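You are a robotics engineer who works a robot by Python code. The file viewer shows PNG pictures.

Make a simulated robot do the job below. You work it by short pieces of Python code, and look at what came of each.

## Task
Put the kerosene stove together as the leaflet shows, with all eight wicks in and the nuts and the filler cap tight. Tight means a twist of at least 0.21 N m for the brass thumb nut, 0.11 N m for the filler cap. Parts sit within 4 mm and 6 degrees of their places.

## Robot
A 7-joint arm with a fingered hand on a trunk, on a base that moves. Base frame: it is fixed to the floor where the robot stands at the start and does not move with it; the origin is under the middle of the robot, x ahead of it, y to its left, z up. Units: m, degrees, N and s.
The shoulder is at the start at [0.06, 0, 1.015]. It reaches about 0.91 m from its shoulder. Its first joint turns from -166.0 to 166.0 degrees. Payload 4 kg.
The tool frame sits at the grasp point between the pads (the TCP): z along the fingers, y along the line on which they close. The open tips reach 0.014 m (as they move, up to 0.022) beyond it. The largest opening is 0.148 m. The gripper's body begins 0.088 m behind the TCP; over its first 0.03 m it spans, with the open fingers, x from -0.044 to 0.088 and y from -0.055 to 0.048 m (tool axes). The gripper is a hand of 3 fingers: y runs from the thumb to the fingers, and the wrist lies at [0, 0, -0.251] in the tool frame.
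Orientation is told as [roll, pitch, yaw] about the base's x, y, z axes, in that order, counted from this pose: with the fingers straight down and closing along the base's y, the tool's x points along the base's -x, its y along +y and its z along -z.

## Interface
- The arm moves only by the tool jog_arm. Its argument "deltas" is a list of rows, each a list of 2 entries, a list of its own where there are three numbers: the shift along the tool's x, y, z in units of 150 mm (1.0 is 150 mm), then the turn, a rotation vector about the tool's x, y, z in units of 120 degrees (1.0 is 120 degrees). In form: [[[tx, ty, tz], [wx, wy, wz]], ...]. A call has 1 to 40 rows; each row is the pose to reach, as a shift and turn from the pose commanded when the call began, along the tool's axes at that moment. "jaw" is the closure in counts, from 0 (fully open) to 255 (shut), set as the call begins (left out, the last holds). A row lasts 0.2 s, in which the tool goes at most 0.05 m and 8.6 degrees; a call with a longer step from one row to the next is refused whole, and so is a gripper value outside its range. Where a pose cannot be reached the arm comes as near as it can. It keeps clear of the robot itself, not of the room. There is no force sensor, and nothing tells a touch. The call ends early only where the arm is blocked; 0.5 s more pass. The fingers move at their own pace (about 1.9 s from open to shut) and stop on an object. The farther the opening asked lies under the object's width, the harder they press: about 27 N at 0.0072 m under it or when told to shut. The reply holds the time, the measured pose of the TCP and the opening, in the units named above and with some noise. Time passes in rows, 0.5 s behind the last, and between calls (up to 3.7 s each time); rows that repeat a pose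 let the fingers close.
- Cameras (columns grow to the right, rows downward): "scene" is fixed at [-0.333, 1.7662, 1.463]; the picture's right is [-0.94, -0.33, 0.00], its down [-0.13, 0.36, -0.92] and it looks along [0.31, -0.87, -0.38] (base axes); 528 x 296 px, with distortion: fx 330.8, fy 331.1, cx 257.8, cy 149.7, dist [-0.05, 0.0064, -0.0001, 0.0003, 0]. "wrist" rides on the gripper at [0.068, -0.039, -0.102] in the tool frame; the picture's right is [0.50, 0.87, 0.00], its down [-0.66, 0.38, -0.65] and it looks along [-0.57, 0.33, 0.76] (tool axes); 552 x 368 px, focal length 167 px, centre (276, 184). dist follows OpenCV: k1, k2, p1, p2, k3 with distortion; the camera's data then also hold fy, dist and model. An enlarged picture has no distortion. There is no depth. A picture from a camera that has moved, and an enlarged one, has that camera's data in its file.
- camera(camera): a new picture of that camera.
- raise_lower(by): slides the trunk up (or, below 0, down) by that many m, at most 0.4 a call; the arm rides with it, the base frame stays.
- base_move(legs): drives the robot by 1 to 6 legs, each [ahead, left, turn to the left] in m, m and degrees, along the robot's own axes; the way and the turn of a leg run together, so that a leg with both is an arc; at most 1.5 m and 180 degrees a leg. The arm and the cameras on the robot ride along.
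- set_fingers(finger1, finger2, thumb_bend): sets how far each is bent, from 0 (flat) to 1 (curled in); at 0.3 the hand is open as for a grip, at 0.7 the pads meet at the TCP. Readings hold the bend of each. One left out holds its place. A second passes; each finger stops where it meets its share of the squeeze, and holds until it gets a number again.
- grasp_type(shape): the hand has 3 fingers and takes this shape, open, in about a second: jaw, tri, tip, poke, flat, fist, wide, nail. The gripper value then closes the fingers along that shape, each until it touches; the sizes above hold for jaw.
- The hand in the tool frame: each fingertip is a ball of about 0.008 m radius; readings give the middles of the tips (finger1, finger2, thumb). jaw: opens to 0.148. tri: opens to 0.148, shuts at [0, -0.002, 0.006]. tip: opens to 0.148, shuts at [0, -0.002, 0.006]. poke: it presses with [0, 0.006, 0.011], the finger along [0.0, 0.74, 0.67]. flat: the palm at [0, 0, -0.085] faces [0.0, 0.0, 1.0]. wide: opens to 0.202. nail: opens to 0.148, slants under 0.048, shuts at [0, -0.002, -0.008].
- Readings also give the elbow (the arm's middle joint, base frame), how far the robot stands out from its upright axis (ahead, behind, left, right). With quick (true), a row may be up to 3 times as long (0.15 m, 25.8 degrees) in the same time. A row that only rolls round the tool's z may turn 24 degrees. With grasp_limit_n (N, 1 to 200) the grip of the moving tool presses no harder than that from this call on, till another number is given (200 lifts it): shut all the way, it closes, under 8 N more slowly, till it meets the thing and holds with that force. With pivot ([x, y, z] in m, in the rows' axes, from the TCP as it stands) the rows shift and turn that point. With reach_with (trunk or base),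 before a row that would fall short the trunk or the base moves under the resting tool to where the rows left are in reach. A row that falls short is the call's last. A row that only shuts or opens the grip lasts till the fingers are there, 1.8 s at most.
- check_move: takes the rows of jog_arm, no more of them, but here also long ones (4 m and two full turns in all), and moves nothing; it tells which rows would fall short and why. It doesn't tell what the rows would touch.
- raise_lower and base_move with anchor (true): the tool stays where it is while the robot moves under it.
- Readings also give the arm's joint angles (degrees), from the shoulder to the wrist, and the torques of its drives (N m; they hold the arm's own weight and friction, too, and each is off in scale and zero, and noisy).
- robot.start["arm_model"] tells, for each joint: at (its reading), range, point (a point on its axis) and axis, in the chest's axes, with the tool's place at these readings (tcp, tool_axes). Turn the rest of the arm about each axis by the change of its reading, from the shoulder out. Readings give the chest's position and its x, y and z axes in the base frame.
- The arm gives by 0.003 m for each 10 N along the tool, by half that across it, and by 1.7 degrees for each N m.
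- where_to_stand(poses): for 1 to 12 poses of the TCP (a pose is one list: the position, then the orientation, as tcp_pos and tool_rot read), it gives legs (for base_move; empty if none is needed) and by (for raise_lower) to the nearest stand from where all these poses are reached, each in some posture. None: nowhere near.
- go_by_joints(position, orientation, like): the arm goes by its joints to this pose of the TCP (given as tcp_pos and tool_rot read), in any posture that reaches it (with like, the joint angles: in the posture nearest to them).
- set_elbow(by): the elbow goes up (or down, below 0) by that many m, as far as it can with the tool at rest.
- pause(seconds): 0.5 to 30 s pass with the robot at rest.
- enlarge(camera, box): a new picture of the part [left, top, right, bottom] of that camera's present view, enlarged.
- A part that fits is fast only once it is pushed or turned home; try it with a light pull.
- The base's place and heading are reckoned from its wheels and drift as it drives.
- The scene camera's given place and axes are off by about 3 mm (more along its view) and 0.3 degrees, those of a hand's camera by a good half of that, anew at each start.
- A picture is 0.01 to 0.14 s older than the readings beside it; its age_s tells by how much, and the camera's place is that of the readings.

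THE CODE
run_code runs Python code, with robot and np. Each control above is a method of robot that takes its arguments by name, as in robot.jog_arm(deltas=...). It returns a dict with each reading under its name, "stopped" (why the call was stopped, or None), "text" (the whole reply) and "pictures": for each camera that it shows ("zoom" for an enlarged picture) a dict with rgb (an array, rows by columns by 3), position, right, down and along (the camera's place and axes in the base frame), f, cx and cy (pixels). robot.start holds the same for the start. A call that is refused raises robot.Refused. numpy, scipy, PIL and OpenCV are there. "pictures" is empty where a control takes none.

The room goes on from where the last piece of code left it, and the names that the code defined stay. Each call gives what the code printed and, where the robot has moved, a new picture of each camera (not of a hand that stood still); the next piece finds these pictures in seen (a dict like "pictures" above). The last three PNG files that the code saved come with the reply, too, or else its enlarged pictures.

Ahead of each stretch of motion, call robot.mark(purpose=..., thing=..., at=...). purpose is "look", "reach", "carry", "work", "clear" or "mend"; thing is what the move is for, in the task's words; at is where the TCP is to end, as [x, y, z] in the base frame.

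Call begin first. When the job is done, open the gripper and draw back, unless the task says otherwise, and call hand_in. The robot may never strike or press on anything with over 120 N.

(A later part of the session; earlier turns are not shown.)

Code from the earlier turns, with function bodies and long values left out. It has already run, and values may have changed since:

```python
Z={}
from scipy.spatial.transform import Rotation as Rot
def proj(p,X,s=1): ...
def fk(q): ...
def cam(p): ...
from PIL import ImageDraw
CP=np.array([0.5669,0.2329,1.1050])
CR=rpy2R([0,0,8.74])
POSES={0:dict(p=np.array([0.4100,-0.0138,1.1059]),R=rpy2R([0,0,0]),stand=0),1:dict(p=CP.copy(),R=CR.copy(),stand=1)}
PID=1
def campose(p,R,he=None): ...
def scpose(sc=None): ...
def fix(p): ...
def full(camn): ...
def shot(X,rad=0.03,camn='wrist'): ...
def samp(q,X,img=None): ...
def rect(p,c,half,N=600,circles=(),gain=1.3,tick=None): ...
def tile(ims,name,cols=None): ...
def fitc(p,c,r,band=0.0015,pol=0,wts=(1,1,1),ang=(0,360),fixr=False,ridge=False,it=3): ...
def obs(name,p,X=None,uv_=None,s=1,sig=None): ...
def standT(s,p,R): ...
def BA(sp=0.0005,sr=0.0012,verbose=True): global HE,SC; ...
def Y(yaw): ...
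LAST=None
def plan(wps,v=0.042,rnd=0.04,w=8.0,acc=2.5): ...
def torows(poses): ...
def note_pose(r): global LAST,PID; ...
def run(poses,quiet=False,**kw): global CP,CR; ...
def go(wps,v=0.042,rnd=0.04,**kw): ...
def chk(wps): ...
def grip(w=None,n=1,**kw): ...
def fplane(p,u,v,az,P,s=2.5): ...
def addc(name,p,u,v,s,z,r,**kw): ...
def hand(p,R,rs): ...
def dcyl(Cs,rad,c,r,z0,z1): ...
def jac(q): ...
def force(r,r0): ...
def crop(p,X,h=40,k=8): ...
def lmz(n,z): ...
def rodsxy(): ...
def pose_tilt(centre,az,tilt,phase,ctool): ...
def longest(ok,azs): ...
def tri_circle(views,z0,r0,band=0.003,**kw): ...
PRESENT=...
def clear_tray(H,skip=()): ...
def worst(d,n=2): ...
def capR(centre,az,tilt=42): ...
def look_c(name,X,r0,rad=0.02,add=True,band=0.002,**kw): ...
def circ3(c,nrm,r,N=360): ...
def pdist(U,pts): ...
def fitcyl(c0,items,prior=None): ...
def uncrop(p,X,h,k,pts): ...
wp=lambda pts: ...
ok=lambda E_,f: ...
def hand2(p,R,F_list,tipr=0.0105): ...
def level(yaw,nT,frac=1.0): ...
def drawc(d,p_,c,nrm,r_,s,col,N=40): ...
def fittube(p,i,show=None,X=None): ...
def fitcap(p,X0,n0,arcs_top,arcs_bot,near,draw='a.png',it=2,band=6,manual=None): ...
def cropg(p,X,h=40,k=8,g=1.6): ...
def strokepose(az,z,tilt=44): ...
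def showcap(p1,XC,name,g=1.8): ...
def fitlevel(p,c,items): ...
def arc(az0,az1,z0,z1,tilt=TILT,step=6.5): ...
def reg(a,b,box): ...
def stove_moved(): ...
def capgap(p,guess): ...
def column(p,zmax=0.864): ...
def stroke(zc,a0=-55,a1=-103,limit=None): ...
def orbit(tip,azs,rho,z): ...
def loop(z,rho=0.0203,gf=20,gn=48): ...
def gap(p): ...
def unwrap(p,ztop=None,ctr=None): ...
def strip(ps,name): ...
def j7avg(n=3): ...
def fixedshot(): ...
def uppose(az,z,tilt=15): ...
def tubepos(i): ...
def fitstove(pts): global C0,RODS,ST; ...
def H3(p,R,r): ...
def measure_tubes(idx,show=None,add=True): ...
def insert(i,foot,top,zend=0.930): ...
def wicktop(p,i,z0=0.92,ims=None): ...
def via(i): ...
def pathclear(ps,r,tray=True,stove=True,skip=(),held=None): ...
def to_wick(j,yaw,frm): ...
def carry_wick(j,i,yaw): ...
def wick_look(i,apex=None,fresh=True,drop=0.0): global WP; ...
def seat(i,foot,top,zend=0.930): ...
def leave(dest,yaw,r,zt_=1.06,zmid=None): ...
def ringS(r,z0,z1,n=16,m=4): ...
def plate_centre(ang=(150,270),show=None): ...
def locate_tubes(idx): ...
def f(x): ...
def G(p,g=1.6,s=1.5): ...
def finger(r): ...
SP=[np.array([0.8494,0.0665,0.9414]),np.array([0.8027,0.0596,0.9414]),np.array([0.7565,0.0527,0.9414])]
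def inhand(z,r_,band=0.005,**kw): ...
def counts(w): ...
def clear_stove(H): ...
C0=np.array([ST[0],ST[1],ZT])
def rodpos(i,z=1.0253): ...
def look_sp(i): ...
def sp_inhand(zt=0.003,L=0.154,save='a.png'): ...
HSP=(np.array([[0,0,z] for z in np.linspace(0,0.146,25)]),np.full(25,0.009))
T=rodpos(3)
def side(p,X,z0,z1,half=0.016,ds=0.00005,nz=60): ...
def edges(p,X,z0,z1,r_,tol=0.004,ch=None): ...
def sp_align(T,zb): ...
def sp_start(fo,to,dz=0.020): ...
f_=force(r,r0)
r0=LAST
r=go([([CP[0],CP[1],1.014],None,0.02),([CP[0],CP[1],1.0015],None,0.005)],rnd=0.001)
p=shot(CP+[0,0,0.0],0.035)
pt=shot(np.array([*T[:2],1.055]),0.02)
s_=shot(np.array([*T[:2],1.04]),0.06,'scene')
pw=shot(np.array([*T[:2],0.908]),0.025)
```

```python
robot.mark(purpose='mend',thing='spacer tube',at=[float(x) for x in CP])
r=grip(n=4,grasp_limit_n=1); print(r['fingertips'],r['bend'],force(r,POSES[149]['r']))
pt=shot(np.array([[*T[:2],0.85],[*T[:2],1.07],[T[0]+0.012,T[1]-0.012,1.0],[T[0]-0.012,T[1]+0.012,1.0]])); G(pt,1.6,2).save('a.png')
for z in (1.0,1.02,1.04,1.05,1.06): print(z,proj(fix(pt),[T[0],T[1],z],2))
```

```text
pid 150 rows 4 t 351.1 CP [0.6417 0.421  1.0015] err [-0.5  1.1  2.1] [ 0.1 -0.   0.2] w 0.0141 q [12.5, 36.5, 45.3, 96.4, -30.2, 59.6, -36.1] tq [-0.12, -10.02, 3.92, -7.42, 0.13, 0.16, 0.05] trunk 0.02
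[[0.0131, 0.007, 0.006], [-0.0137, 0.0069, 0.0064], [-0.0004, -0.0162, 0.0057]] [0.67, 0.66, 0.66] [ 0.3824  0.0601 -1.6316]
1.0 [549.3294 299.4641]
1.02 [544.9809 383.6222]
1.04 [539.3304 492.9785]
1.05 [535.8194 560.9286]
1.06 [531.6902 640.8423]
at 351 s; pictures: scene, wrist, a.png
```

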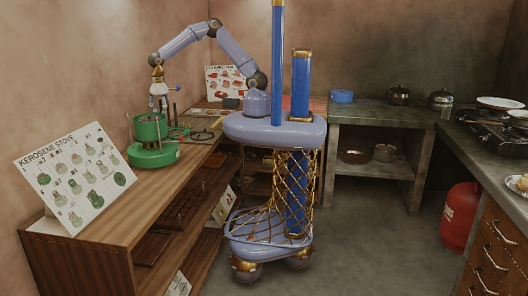

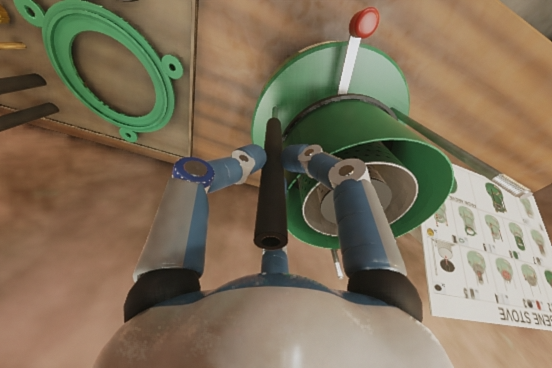

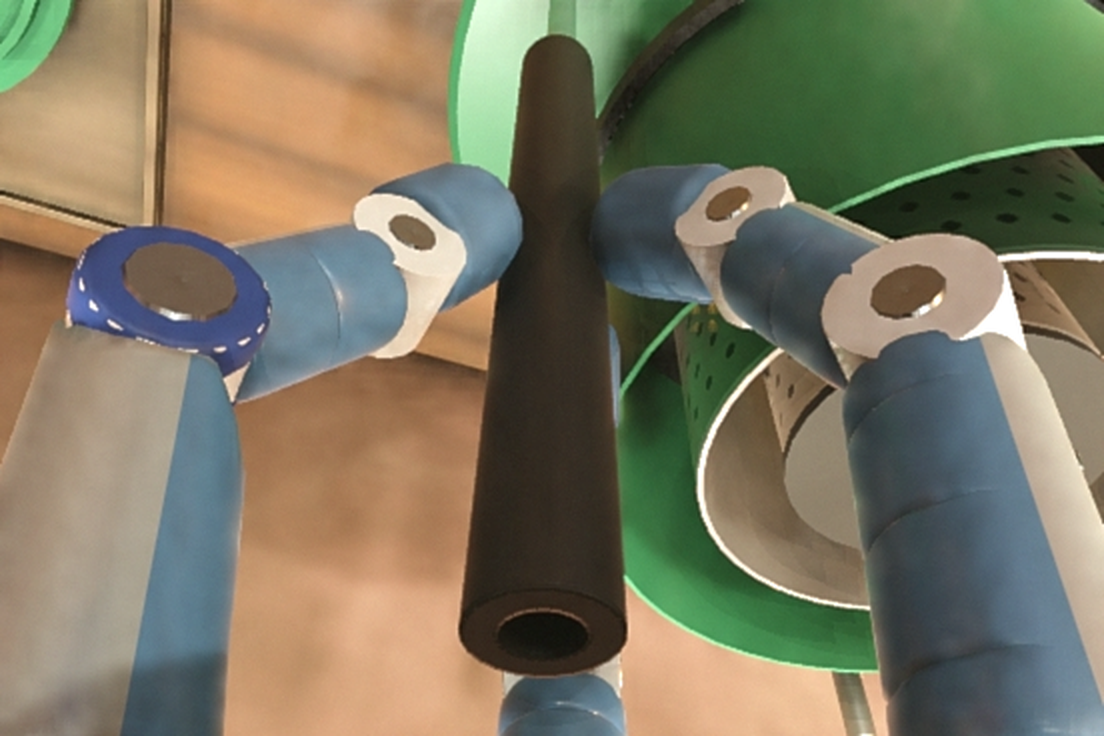

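```python
r=run([(CP+[0,0,0.002],CR)]*2,w=0.023,grasp_limit_n=10); print(r['fingertips'],r['bend'])
pt=shot(np.array([[*T[:2],0.84],[*T[:2],1.07],[T[0]+0.012,T[1]-0.012,1.0],[T[0]-0.012,T[1]+0.012,1.0]])); G(pt,1.6,2).save('a.png')
for z in (0.85,1.0,1.004,1.02,1.06): print(z,proj(fix(pt),[T[0],T[1],z],2))
```

```text
pid 151 rows 2 t 352.0 CP [0.6417 0.421  1.0035] err [1.8 1.6 1. ] [ 0.1 -0.1  0.2] w 0.0213 q [12.5, 36.4, 45.4, 96.2, -30.1, 59.9, -36.2] tq [-0.13, -9.97, 3.68, -7.34, 0.14, 0.14, 0.08] trunk 0.02
[[0.0148, 0.0091, 0.0069], [-0.0161, 0.008, 0.0057], [-0.0007, -0.02, 0.0058]] [0.65, 0.64, 0.64]
0.85 [564.6861  10.4287]
1.0 [549.3104 307.9995]
1.004 [548.5324 323.0563]
1.02 [545.0204 391.025 ]
1.06 [531.9869 643.2659]
at 352 s; pictures: scene, wrist, a.png
```

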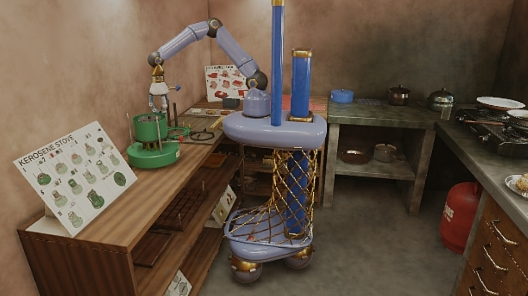

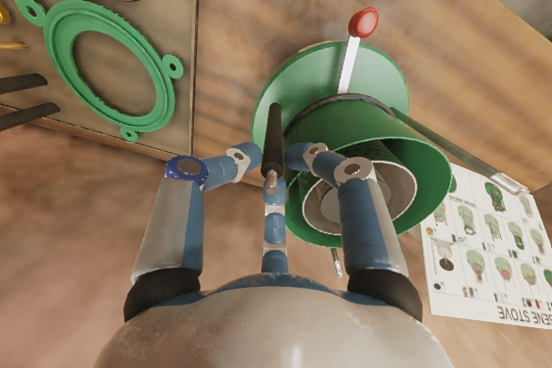

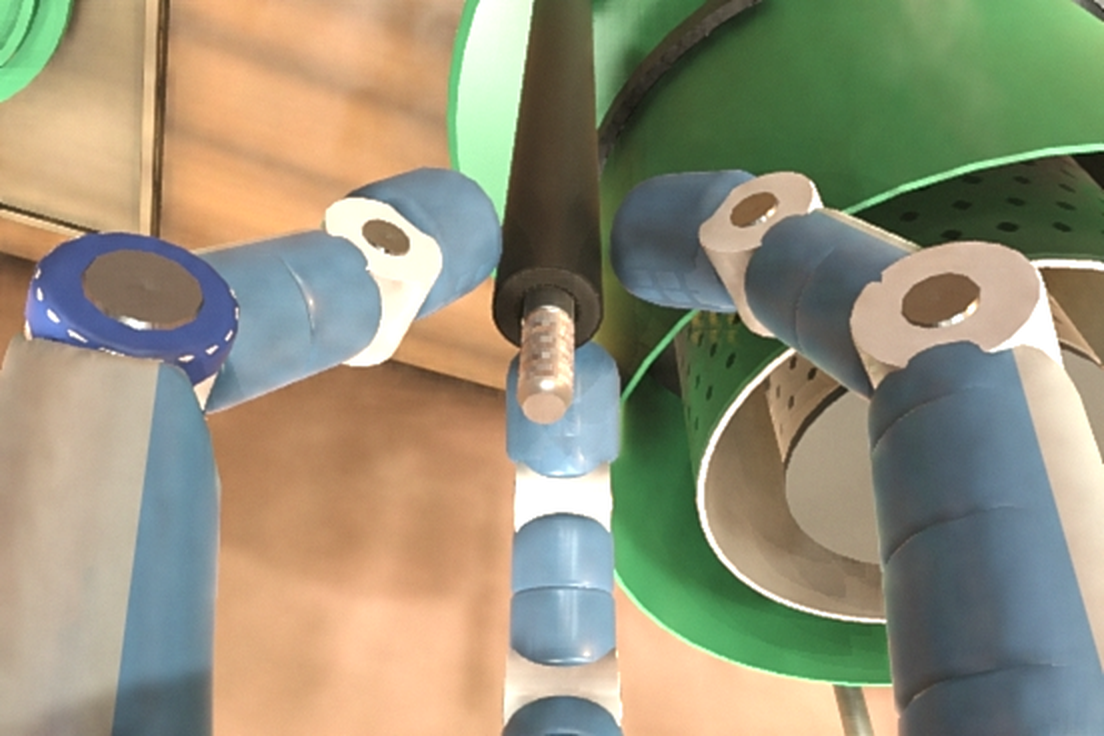

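```python
PRESENT['peg3']=(SP[2],0.005,0.825)
robot.mark(purpose='reach',thing='spacer tube',at=[float(SP[1][0]),float(SP[1][1]),0.9375])
P1=SP[1]+[-0.0006,0.0003,0]
wps=[([CP[0],CP[1],1.06],None,0.02),([0.69,0.28,1.06],Y(10)),([P1[0],P1[1],1.015],Y(30)),([P1[0],P1[1],0.968],None,0.02)]
ps=plan(wps,rnd=0.02); print(len(ps),pathclear(ps[1:],0.025,held=ringS(0.001,-0.05,-0.05)),chk(wps)[:30])
r=run(ps,w=0.034); print(r['fingertips'],r['bend'])
c=look_sp(1)
p=shot(np.array([*SP[2][:2],0.81]),0.02); G(p,1.6,1.5).save('b.png'); print([ (z,proj(fix(p),[*SP[2][:2],z],1.5)) for z in (0.7875,0.81,0.82,0.83)])
```

```text
17 (9.2, 'rods') every row is in reach
fingerti
pid 152 rows 17 t 355.9 CP [0.8021 0.0599 0.968 ] err [ 0.7 -0.1 -0.3] [-0.3  0.1  0. ] w 0.0326 q [42.9, 59.7, 46.3, 61.4, -40.8, 73.8, -112.7] tq [0.21, -13.85, 4.61, -6.2, 0.1, 0.09, 0.09] trunk 0.02
[[0.0224, 0.0131, 0.0057], [-0.0219, 0.0126, 0.0063], [-0.0007, -0.0251, 0.0057]] [0.61, 0.61, 0.61]
[0.8024 0.0598 0.9414] 0.005085048433039298 0.10318367932353814 97 [0.8026 0.0596 0.9414] 0.008360485828056527 0.02541928292416635 112
[(0.7875, array([397.5422, 253.7572])), (0.81, array([413.6183, 283.0012])), (0.82, array([421.5522, 297.4339])), (0.83, array([430.0444, 312.8821]))]
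at 356 s; pictures: scene, wrist, a.png, b.png
```

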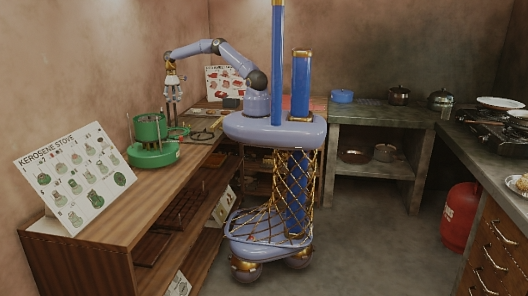

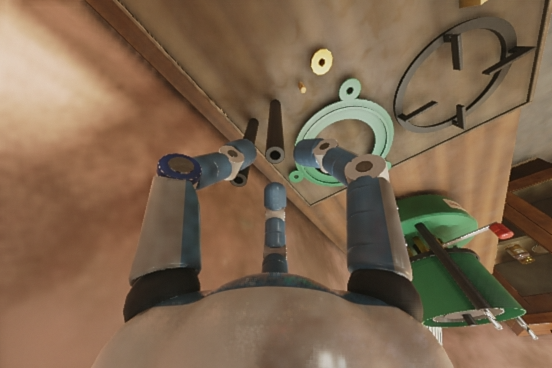

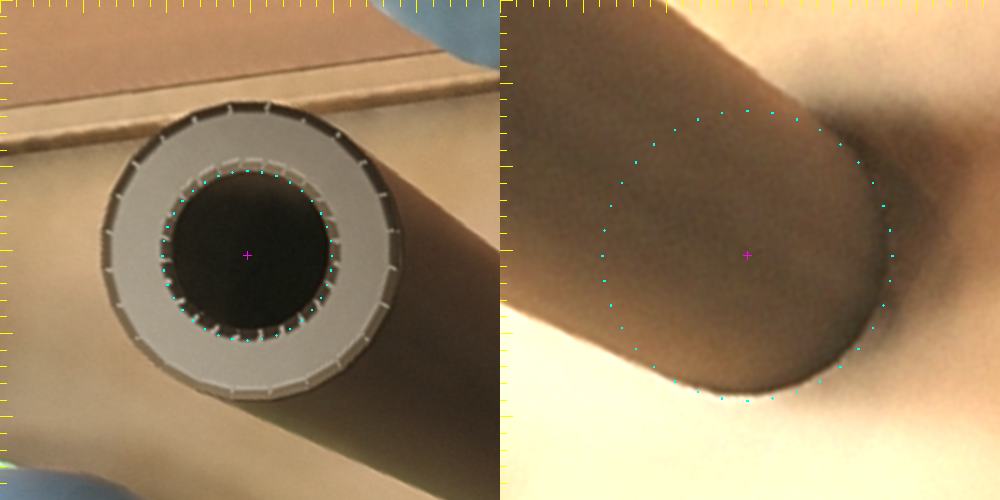

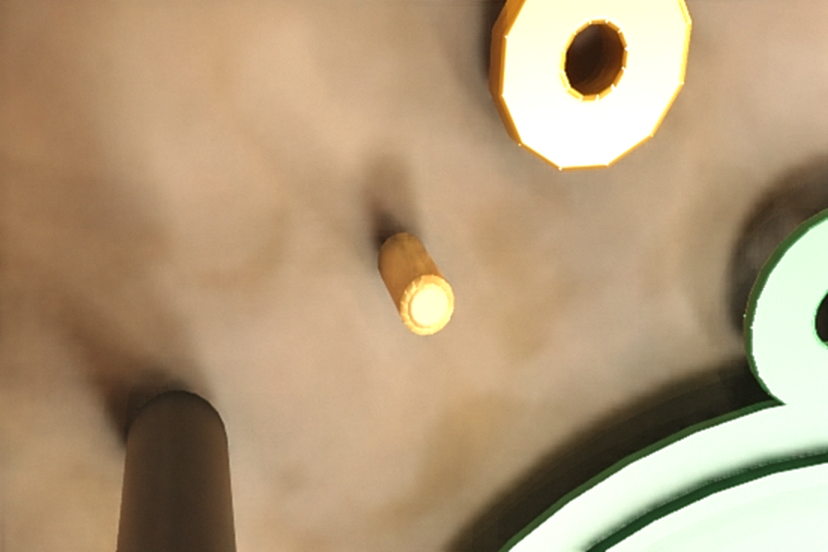

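```python
PRESENT['peg3']=(SP[2],0.005,0.827)
r=go([([0.8017,0.0599,0.9385],None,0.012)])
r=grip(jaw=255,grasp_limit_n=12); print(r['fingertips'],r['bend'])
PRESENT.pop('sp2')
c2,pb=sp_inhand(save='b.png')
T=rodpos(2)
wps=[([CP[0],CP[1],1.0],None,0.016),([0.72,0.15,1.12],Y(20),0.04),([0.62,0.37,1.205],Y(4)),([T[0],T[1],1.205],Y(-2.4),0.035),([T[0],T[1],1.1845],None,0.012)]
ps=plan(wps,rnd=0.015); print(len(ps),[pathclear(ps[i:i+2],0.015,held=HSP)[0] for i in range(len(ps)-1)]); t=chk(wps); print(t)
assert 'every row' in t and pathclear(ps[:-4],0.015,held=HSP)[0]>10 and r['width']>0.012
robot.mark(purpose='carry',thing='spacer tube',at=[float(T[0]),float(T[1]),1.002])
r=run(ps); print(r['fingertips'])
PRESENT['peg2']=(SP[1],0.005,0.827)
fo,to=sp_align(T,CP[2]-0.151)
```

```text
pid 153 rows 4 t 357.0 CP [0.8017 0.0599 0.9385] err [0.6 0.  0.2] [-0.3  0.1  0. ] w 0.0326 q [42.7, 61.6, 45.0, 62.8, -41.6, 70.5, -112.0] tq [0.29, -13.88, 4.6, -6.3, 0.15, 0.1, 0.06] trunk 0.02
pid 154 rows 1 t 358.3 CP [0.8017 0.0599 0.9385] err [ 0.6 -0.1  0.2] [-0.3  0.1  0. ] w 0.0145 q [42.8, 61.6, 45.0, 62.8, -41.6, 70.5, -112.0] tq [0.0, -13.8, 4.61, -6.57, 0.13, 0.08, 0.09] trunk 0.02
[[0.0117, 0.0067, 0.0063], [-0.0122, 0.0064, 0.0053], [-0.0007, -0.0132, 0.006]] [0.67, 0.67, 0.66]
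top [ 0.3 -0.8  3. ] 0.00501 105 [ 0.5 -1.1  3. ] 0.00833 103 scaled [ 0.6 -1.   3. ]
24 [19.6, 24.2, 30.2, 30.4, 35.0, 52.0, 76.6, 102.8, 129.0, 141.0, 150.9, 121.1, 85.3, 56.7, 39.4, 35.8, 38.0, 43.2, 43.2, 25.2, 18.2, 6.5, 2.5]
every row is in reach
fingertips at the last pose, as now bent (base frame): [[0.553, 0.577, 1.179], [0.577, 0.576, 1.18], [0.564, 0.556, 1.179]]
pid 155 rows 24 t 363.5 CP [0.5642 0.5696 1.1845] err [0.8 0.8 1.8] [-0.1  0.1 -0.1] w 0.0135 q [-9.4, 35.3, 52.9, 65.4, -27.4, 91.5, -23.0] tq [0.14, -10.26, 4.01, -7.68, 0.17, 0.11, 0.03] trunk 0.02
[[0.013, 0.0057, 0.0044], [-0.012, 0.0059, 0.0048], [-0.0004, -0.0147, 0.0062]]
rod 0.32 (w 8.0) foot -2.28 (w 17.8) top 2.60 (w 18.5) dir [ 0.46 -0.89]
rod -0.10 (w 7.7) foot -1.99 (w 17.8) top 0.09 (w 17.6) dir [-0.8 -0.6]
foot-rod [0.1115 2.9964] top-rod [ 1.2167 -1.9341]
at 364 s; pictures: scene, wrist, b.png, a.png
```

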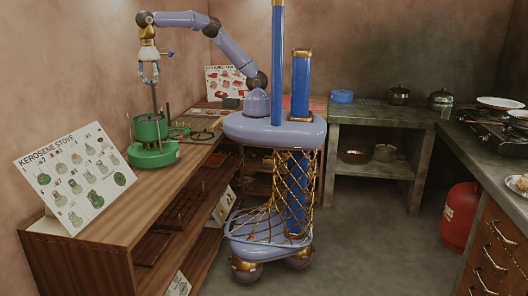

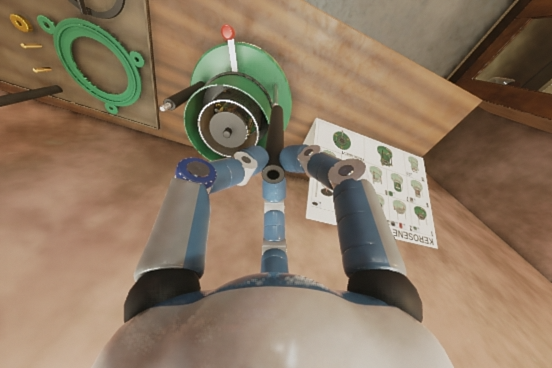

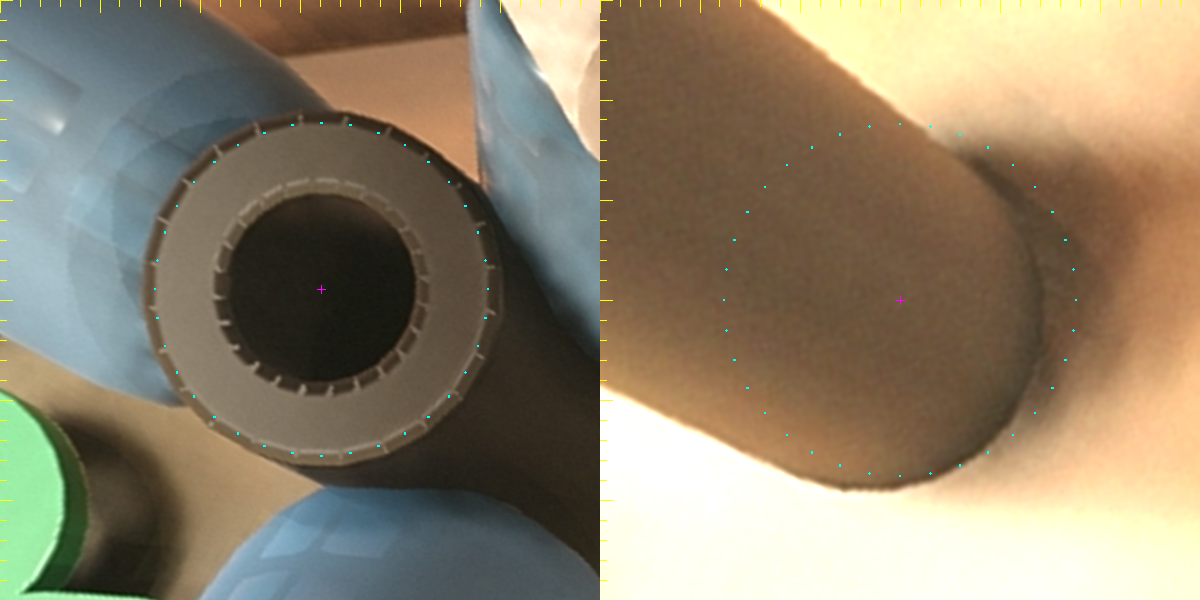

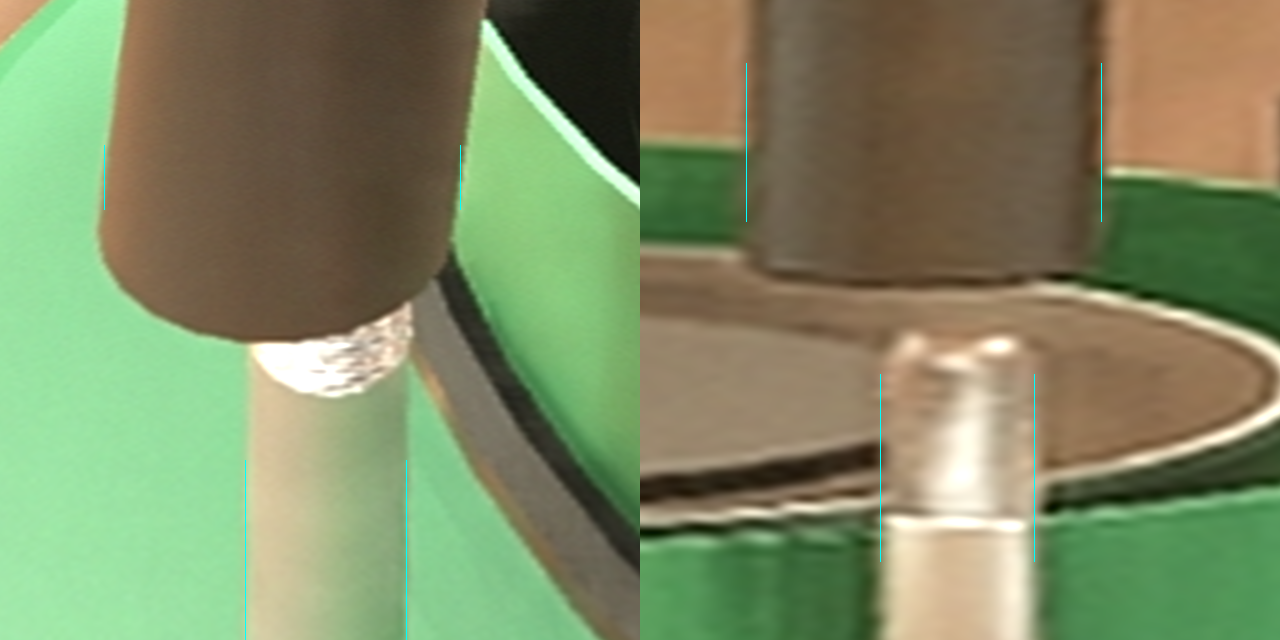

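```python
def sp_corr(fo,to,dz=0.004):
    a=np.array([*(to-fo),0.154]); a/=np.linalg.norm(a); Rc=Rot.from_rotvec(np.cross(a,[0,0,1])).as_matrix()
    return go([([*(CP[:2]-to),CP[2]-dz],Rc@CR,0.003)])
r=sp_corr(fo,to,0.005); print(r['fingertips'])
fo,to=sp_align(T,CP[2]-0.151)
```

```text
pid 156 rows 4 t 364.6 CP [0.5629 0.5715 1.1795] err [0.6 0.1 0.6] [-0.1 -0.   0.1] w 0.0135 q [-11.2, 36.0, 52.0, 64.9, -28.8, 92.4, -22.2] tq [-0.29, -10.78, 3.66, -7.97, 0.08, 0.2, 0.11] trunk 0.02
[[0.013, 0.0057, 0.0044], [-0.012, 0.0059, 0.0048], [-0.0004, -0.0147, 0.0062]]
rod 0.50 (w 8.0) foot 0.32 (w 18.0) top -0.30 (w 18.2) dir [ 0.4  -0.92]
rod -0.10 (w 7.7) foot -1.13 (w 18.3) top -0.09 (w 17.6) dir [-0.8 -0.6]
foot-rod [0.8636 0.5664] top-rod [-0.5001  0.6576]
at 365 s; pictures: scene, wrist, a.png
```

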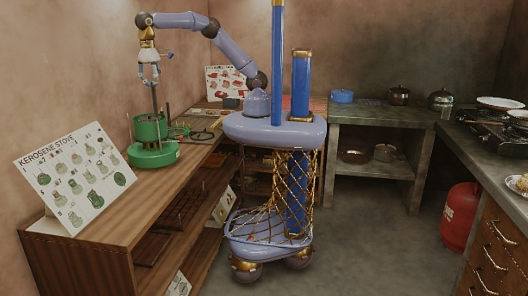

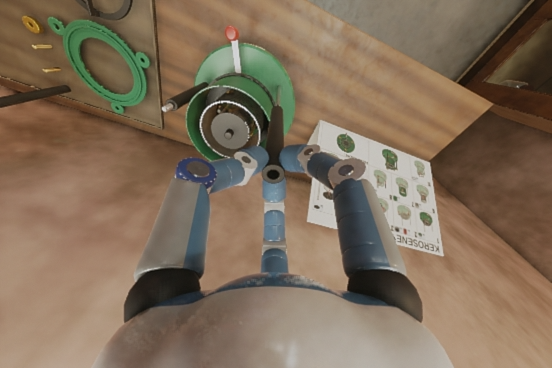

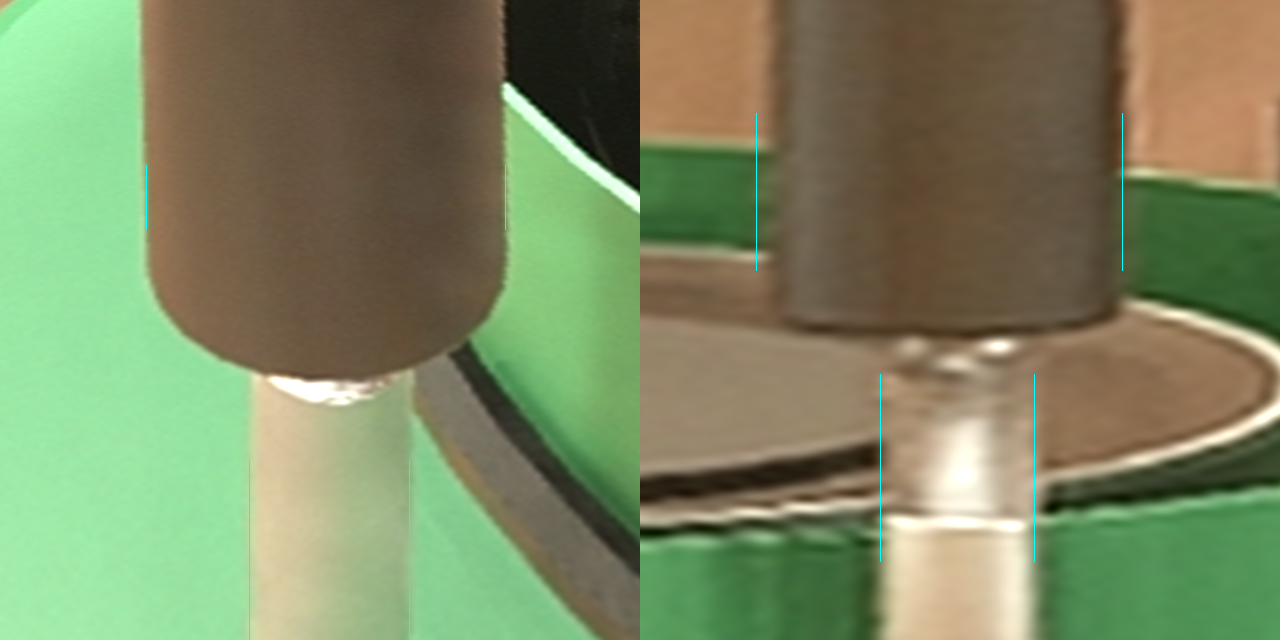

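```python
def sp_top():
    p=shot(CP+CR@[0,0,-0.012],0.022); q=fix(p); im=G(p,2.0,1.2); d=ImageDraw.Draw(im)
    for z in (0.003,0.013,0.023): u=proj(q,CP+CR@[0.0,-0.0015,-z],1.2); d.ellipse([u[0]-3,u[1]-3,u[0]+3,u[1]+3],fill=(0,255,255))
    return im
im0=sp_top(); r0=LAST
r=go([([CP[0],CP[1]-0.0003,CP[2]-0.035],None,0.006)]); print(force(r,r0),r['fingertips'])
tile([im0,sp_top()],'b.png')
s_=shot(T+[0,0,-0.02],0.02,'scene'); cropg(s_,T+[0,0,-0.02],50,8,1.5).save('a.png')
```

```text
pid 157 rows 8 t 366.6 CP [0.5629 0.5712 1.1445] err [ 1.1  0.2 -0.2] [-0.1 -0.  -0. ] w 0.0135 q [-9.8, 36.3, 51.3, 71.1, -28.8, 86.4, -21.1] tq [0.33, -10.82, 4.14, -7.92, 0.18, 0.15, 0.05] trunk 0.02
[ 0.1347 -0.1807 -0.3852] [[0.0132, 0.0064, 0.0043], [-0.012, 0.0059, 0.0048], [-0.0004, -0.0147, 0.0062]]
at 367 s; pictures: scene, wrist, b.png, a.png
```

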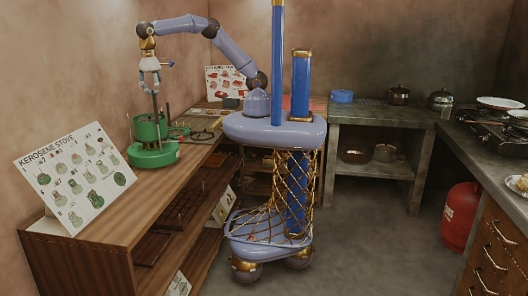

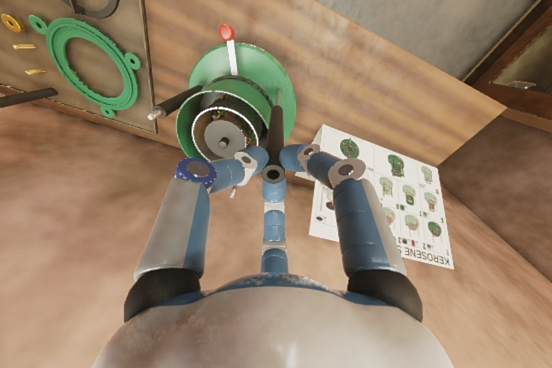

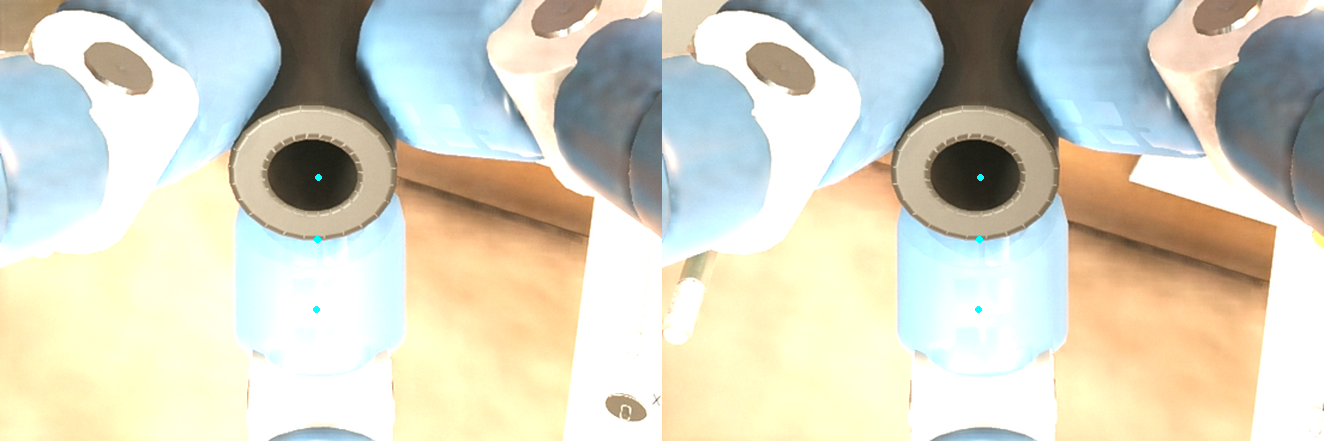

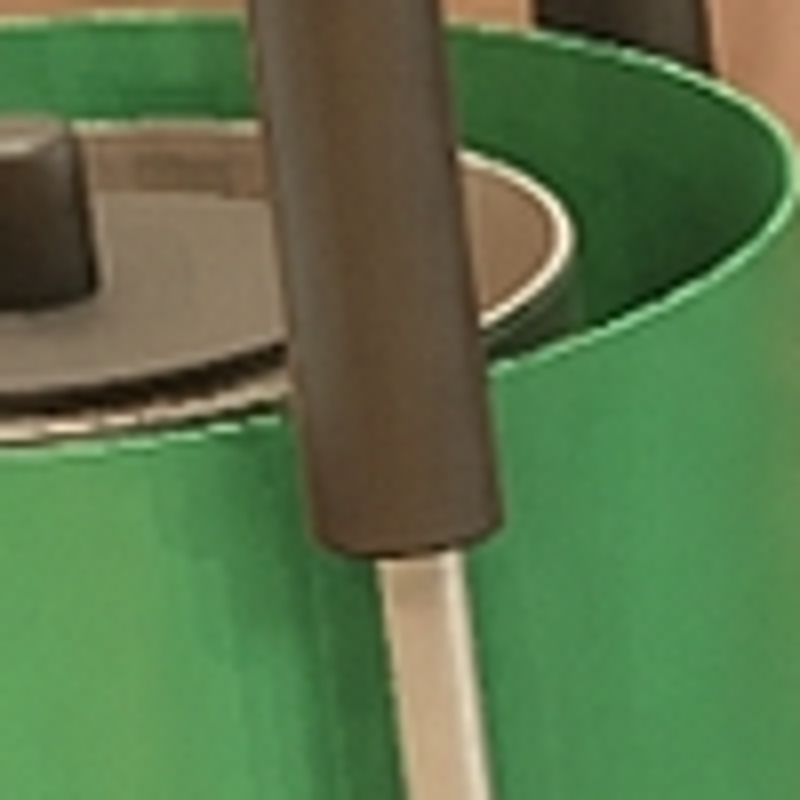

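```python
r0=LAST
print(worst(clear_stove(H3([CP[0],CP[1],1.001],CR,0.0152)),3))
r=go([([CP[0],CP[1],1.012],None,0.014),([CP[0],CP[1],1.001],None,0.005)],rnd=0.001); print(force(r,r0),r['fingertips'])
tile([im0,sp_top()],'b.png')
s_=shot(np.array([*T[:2],0.93]),0.16,'scene'); G(s_,1.5,2.5).save('a.png')
```

```text
[('rods', np.float64(0.4)), ('drum', np.float64(4.2)), ('core', np.float64(23.4))]
pid 158 rows 14 t 369.7 CP [0.5629 0.5712 1.001 ] err [0.2 0.7 0.1] [-0.1 -0.   0.1] w 0.0134 q [-9.3, 43.5, 47.2, 86.6, -35.0, 66.5, -15.2] tq [-0.33, -11.44, 4.81, -6.95, 0.18, -0.06, 0.07] trunk 0.02
[ 0.2016 -0.9099  0.4116] [[0.0132, 0.0064, 0.0043], [-0.012, 0.0057, 0.005], [-0.0004, -0.0147, 0.0062]]
at 370 s; pictures: scene, wrist, b.png, a.png
```

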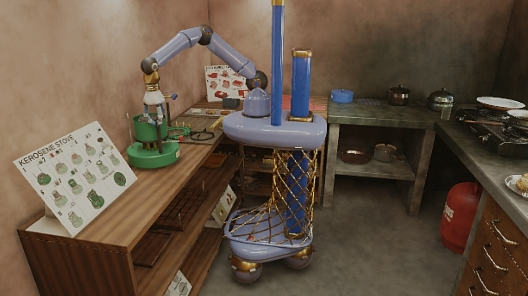

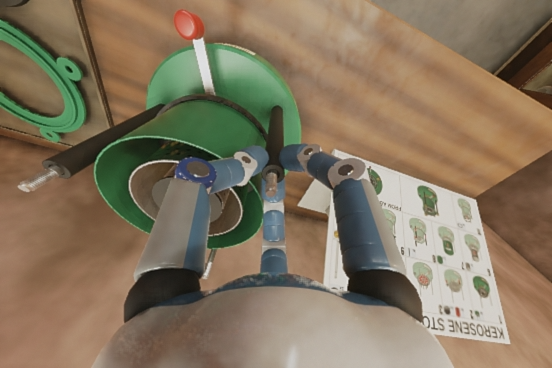

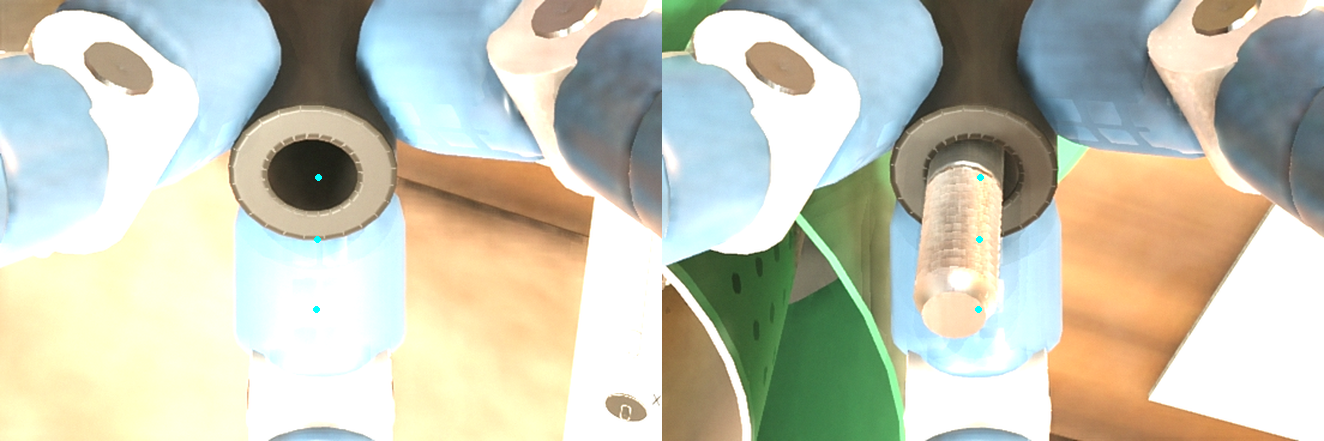

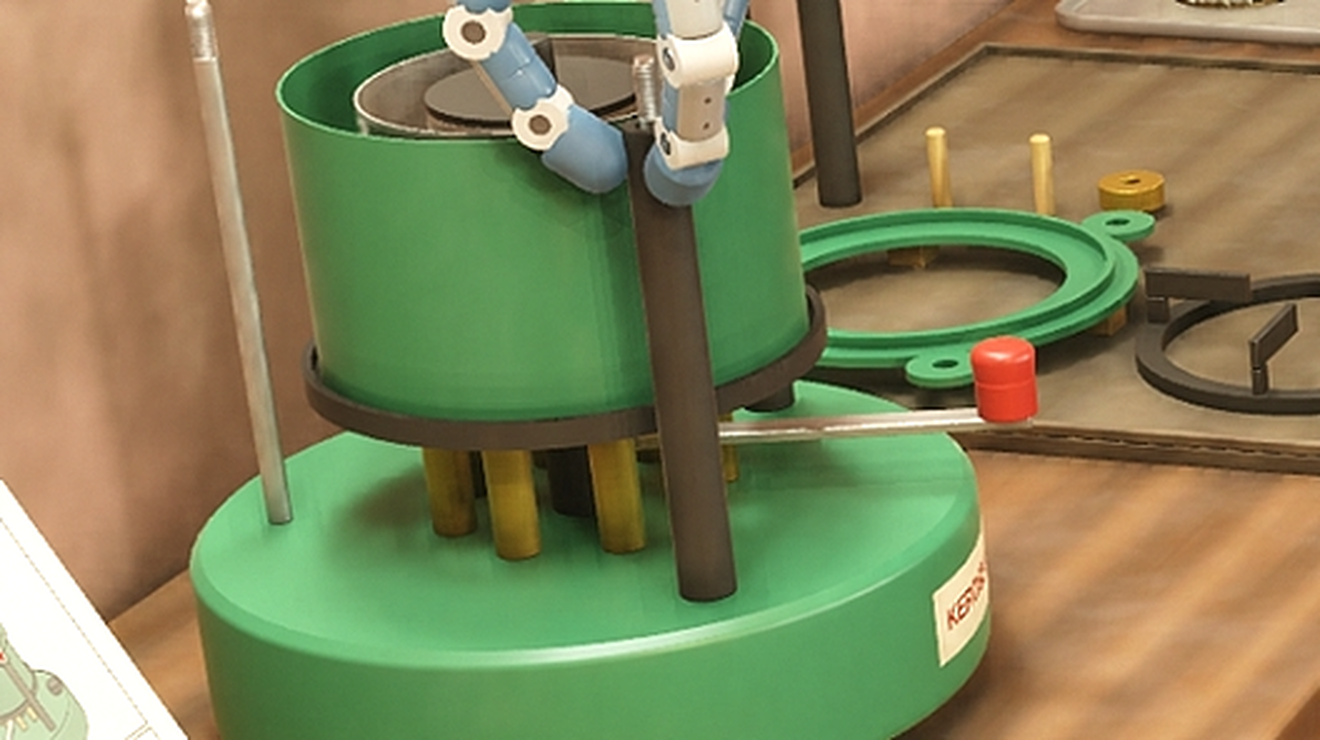

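```python
P1=SP[0]+[-0.001,0.0003,0]
print(worst(clear_tray(H3([*P1[:2],0.938],Y(36),0.025),skip=('sp1',)),3))
wps=[([CP[0],CP[1],1.06],None,0.022),([0.62,0.40,1.07],Y(8)),([0.80,0.10,1.02],Y(33)),([P1[0],P1[1],0.995],Y(36),0.025),([P1[0],P1[1],0.968],None,0.015)]
ps=plan(wps,rnd=0.02); t=chk(wps); print(len(ps),[pathclear(ps[i:i+2],0.025,held=ringS(0.001,-0.05,-0.05)) for i in range(len(ps)-1)],t[:200])
assert 'every row' in t
robot.mark(purpose='reach',thing='spacer tube',at=[float(SP[0][0]),float(SP[0][1]),0.9385])
r=run([(CP+[0,0,0.001],CR)]+ps,w=0.032); print(r['fingertips'],r['bend'])
c=look_sp(0)
```

```text
[('wall', np.float64(18.4)), ('peg2', np.float64(96.8)), ('peg3', np.float64(113.0))]
22 [(4.1, 'drum'), (10.1, 'rods'), (17.1, 'rods'), (21.2, 'rods'), (39.7, 'core'), (36.2, 'rods'), (26.4, 'rods'), (26.4, 'rods'), (39.6, 'rods'), (71.4, 'rods'), (105.4, 'rods'), (116.7, 'wall'), (101.5, 'wall'), (86.5, 'wall'), (71.7, 'wall'), (58.2, 'wall'), (42.8, 'wall'), (26.6, 'wall'), (18.9, 'wall'), (18.4, 'wall'), (15.6, 'sp1')] every row is in reach
fingertips at the last pose, as now bent (base frame): [[0.835, 0.064, 0.964], [0.856, 0.078, 0.964], [0.858, 0.055, 0.963]]
pid 159 rows 23 t 374.6 CP [0.8484 0.0668 0.968 ] err [-0.7  0.1  1.3] [-0.1 -0.1 -0.4] w 0.0311 q [34.0, 69.3, 47.6, 38.6, -44.1, 83.4, -123.4] tq [0.36, -14.78, 4.07, -6.26, 0.15, 0.09, 0.12] trunk 0.02
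[[0.0212, 0.0118, 0.0059], [-0.0217, 0.0113, 0.0063], [0.0001, -0.0242, 0.0057]] [0.61, 0.62, 0.62]
[0.8499 0.0653 0.9414] 0.00503032373784077 0.10715538858137438 98 [0.8502 0.0652 0.9414] 0.008294213537374013 0.034747233158397006 111
at 375 s; pictures: scene, wrist, a.png
```

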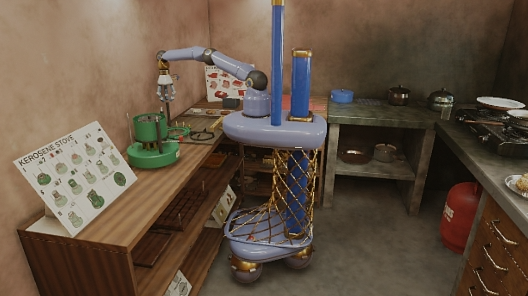

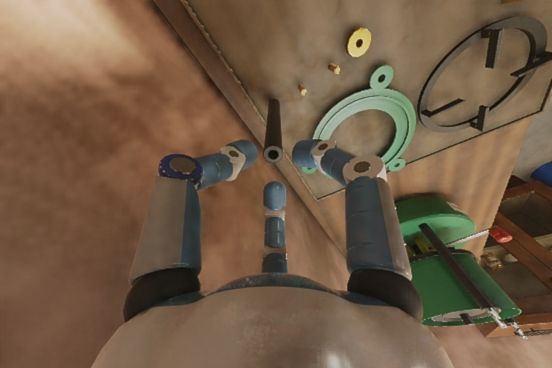

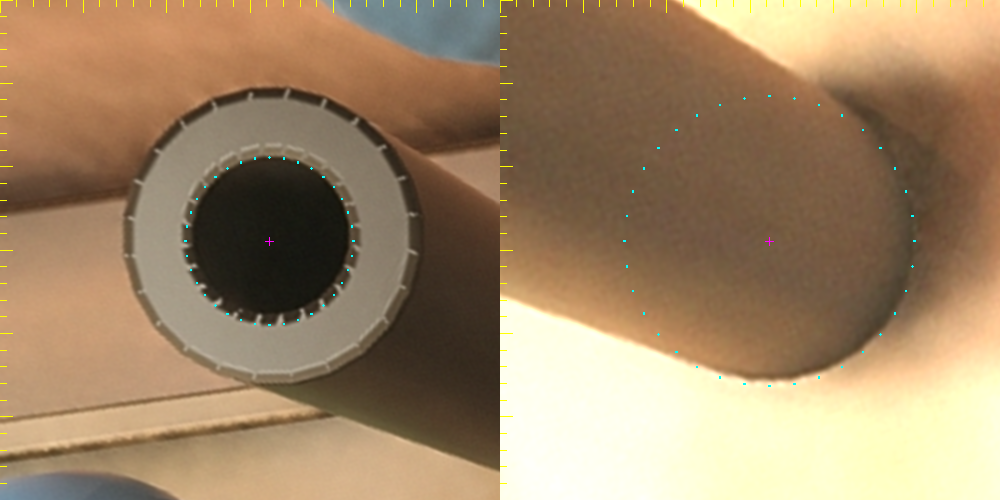

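```python
r=go([([0.8497,0.0659,0.938],None,0.012)])
r=grip(jaw=255,grasp_limit_n=12); print(r['fingertips'],r['bend'])
PRESENT.pop('sp1')
c2,pb=sp_inhand(save='b.png')
wps=[([CP[0],CP[1],0.992],None,0.016),([0.78,0.12,1.09],Y(20),0.04),([0.735,0.19,1.192],Y(0))]
ps=plan(wps,rnd=0.012); print(len(ps),[pathclear(ps[i:i+2],0.015,held=HSP)[0] for i in range(len(ps)-1)]); t=chk(wps); print(t)
assert 'every row' in t and r['width']>0.012
T=rodpos(1)
robot.mark(purpose='carry',thing='spacer tube',at=[float(T[0]),float(T[1]),1.002])
r=run(ps); print(r['fingertips'])
PRESENT['peg1']=(SP[0],0.005,0.827)
Z['ringA']=shot([0.734,0.182,0.8035],0.115)
rb0=r
r=robot.base_move(legs=[[0.0,0.18,0.0]]); print(r['text'])
```

```text
pid 160 rows 5 t 376.0 CP [0.8497 0.0659 0.938 ] err [-0.6  0.4 -0.5] [0.  0.  0.2] w 0.0311 q [34.2, 71.5, 46.7, 39.6, -44.4, 80.2, -123.5] tq [0.24, -14.93, 3.9, -5.96, 0.16, 0.06, 0.1] trunk 0.02
pid 161 rows 1 t 377.4 CP [0.8497 0.0659 0.938 ] err [-0.6  0.4  0. ] [ 0.1 -0.1  0.2] w 0.0127 q [34.2, 71.5, 46.7, 39.6, -44.4, 80.2, -123.5] tq [0.24, -15.31, 4.02, -6.25, 0.17, 0.1, 0.05] trunk 0.02
[[0.012, 0.0064, 0.0044], [-0.0142, 0.0082, 0.005], [-0.0006, -0.0118, 0.0052]] [0.67, 0.66, 0.67]
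top [0.7 3.1 3. ] 0.005 99 [0.8 2.8 3. ] 0.00836 111 scaled [0.7 2.5 3.4]
12 [17.3, 17.3, 17.3, 18.1, 26.0, 41.9, 59.3, 76.5, 86.5, 94.1, 102.2]
every row is in reach
fingertips at the last pose, as now bent (base frame): [[0.723, 0.197, 1.188], [0.749, 0.198, 1.188], [0.735, 0.178, 1.188]]
pid 162 rows 12 t 380.3 CP [0.735 0.19  1.192] err [0.5 0.3 0.9] [-0.2  0.1  0. ] w 0.0126 q [36.9, 35.8, 52.0, 63.0, -27.7, 92.8, -73.5] tq [0.38, -10.47, 3.82, -7.69, 0.16, 0.18, 0.04] trunk 0.02
[[0.011, 0.0063, 0.0044], [-0.0142, 0.0082, 0.005], [-0.0006, -0.0118, 0.0052]]
clock: 382.0
tcp_pos: [0.7083, 0.3679, 1.1926]
tool_rot: [-0.2, 0.1, 0.2]
width: 0.0126
shape: wide
bend: [0.67, 0.66, 0.67]
fingertips: [[0.011, 0.0063, 0.0044], [-0.0142, 0.0082, 0.005], [-0.0006, -0.0118, 0.0052]]
joint angles: [36.9, 35.9, 52.0, 62.9, -27.7, 92.9, -73.6]
joint torques: [0.03, -10.38, 4.07, -8.01, 0.23, 0.13, 0.02]
elbow: [0.395, 0.2973, 1.3945]
trunk travel left (down, up): [-0.571, 0.019]
robot x, y, heading: [0.1334, 0.3654, 8.8]
stands out: [0.628, 0.328, 0.335, 0.299]
chest position: [0.1318, 0.3615, 1.1358]
chest axes: [[0.988, 0.1545, -0.0001], [-0.1545, 0.988, 0.0005], [0.0002, -0.0005, 1.0]]
at 382 s; pictures: scene, wrist, b.png
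```

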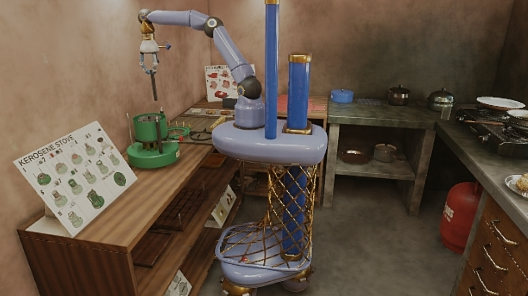

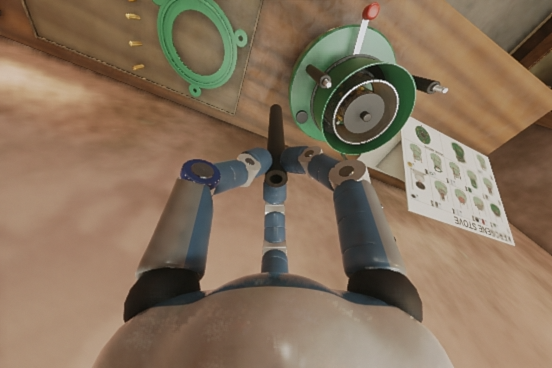

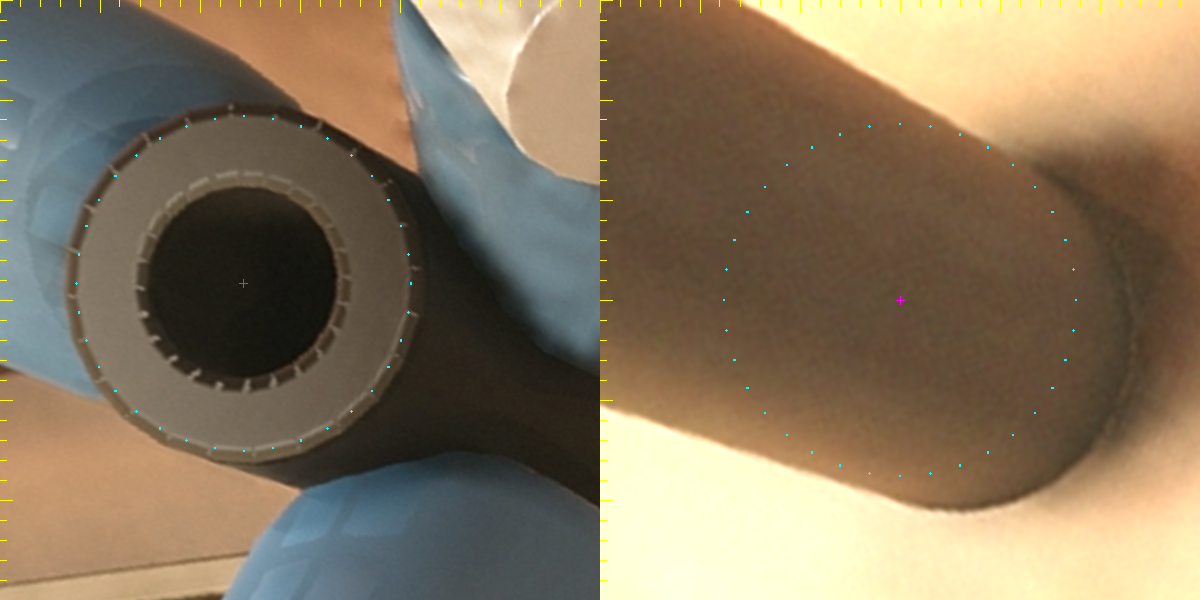

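```python
CP=CP+np.array(r['tcp_pos'])-np.array(rb0['tcp_pos']); CP[2]=1.192; CR=Y(0.15)@CR; note_pose(r); print(CP,PID)
SH=np.array([0.2185,0.194,1.135])+0.18*np.array([-0.153,0.988,0])
def rodtop(i,band=0.004):
    p=shot(rodpos(i),0.008); c,rr,e,n=fitc(p,rodpos(i),0.003,band=band,pol=-1,fixr=True); c,rr,e,n=fitc(p,c,0.003,band=0.0008,pol=-1); return p,c,rr,n
ims=[]
for i in (2,3):
    p,c,rr,n=rodtop(i); print(i,(c-rodpos(i))*1e3,rr,n); ims.append(rect(p,rodpos(i),0.012,N=400,circles=[(*c[:2],rr)],gain=1.0))
EAR=[np.array([0.6979,0.092,0.8035]),np.array([0.6757,0.2601,0.8035]),np.array([0.833,0.195,0.8035])]
Z['ringB']=shot([0.734,0.182,0.8035],0.115)
for k in ('ring146','ringA','ringB'):
    out=[]
    for E in EAR:
        try:
            c,rr,e,n=fitc(Z[k],E,0.0048,band=0.004,pol=1,wts=(0,1,0)); out.append(c); print(k,np.round(c,4),round(rr,4),n)
        except Exception as ex: print(k,'fail')
    ims.append(rect(Z[k],[0.734,0.182,0.8035],0.125,N=400,circles=[(*c[:2],0.005) for c in out]))
tile(ims,'a.png',3)
```

```text
[0.7078 0.3676 1.192 ] 163
numpy/_core/fromnumeric.py:3860: RuntimeWarning: Mean of empty slice.
  return _methods._mean(a, axis=axis, dtype=dtype,
numpy/_core/_methods.py:144: RuntimeWarning: invalid value encountered in scalar divide
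  ret = ret.dtype.type(ret / rcount)
2 [0. 0. 0.] 0.003 0
3 [0. 0. 0.] 0.003 0
ring146 [0.6963 0.0943 0.8035] 0.0048 96
ring146 [0.6746 0.2616 0.8035] 0.0048 97
ring146 [0.8309 0.1965 0.8035] 0.0047 81
ringA [0.6985 0.093  0.8035] 0.0048 105
ringA [0.676  0.2605 0.8035] 0.0048 104
ringA [0.8326 0.1963 0.8035] 0.0047 94
ringB [0.6995 0.0946 0.8035] 0.0037 51
ringB [0.6757 0.2601 0.8035] 0.0048 0
ringB [0.8131 0.175  0.8035] 0.0338 10
at 382 s; pictures: a.png
```

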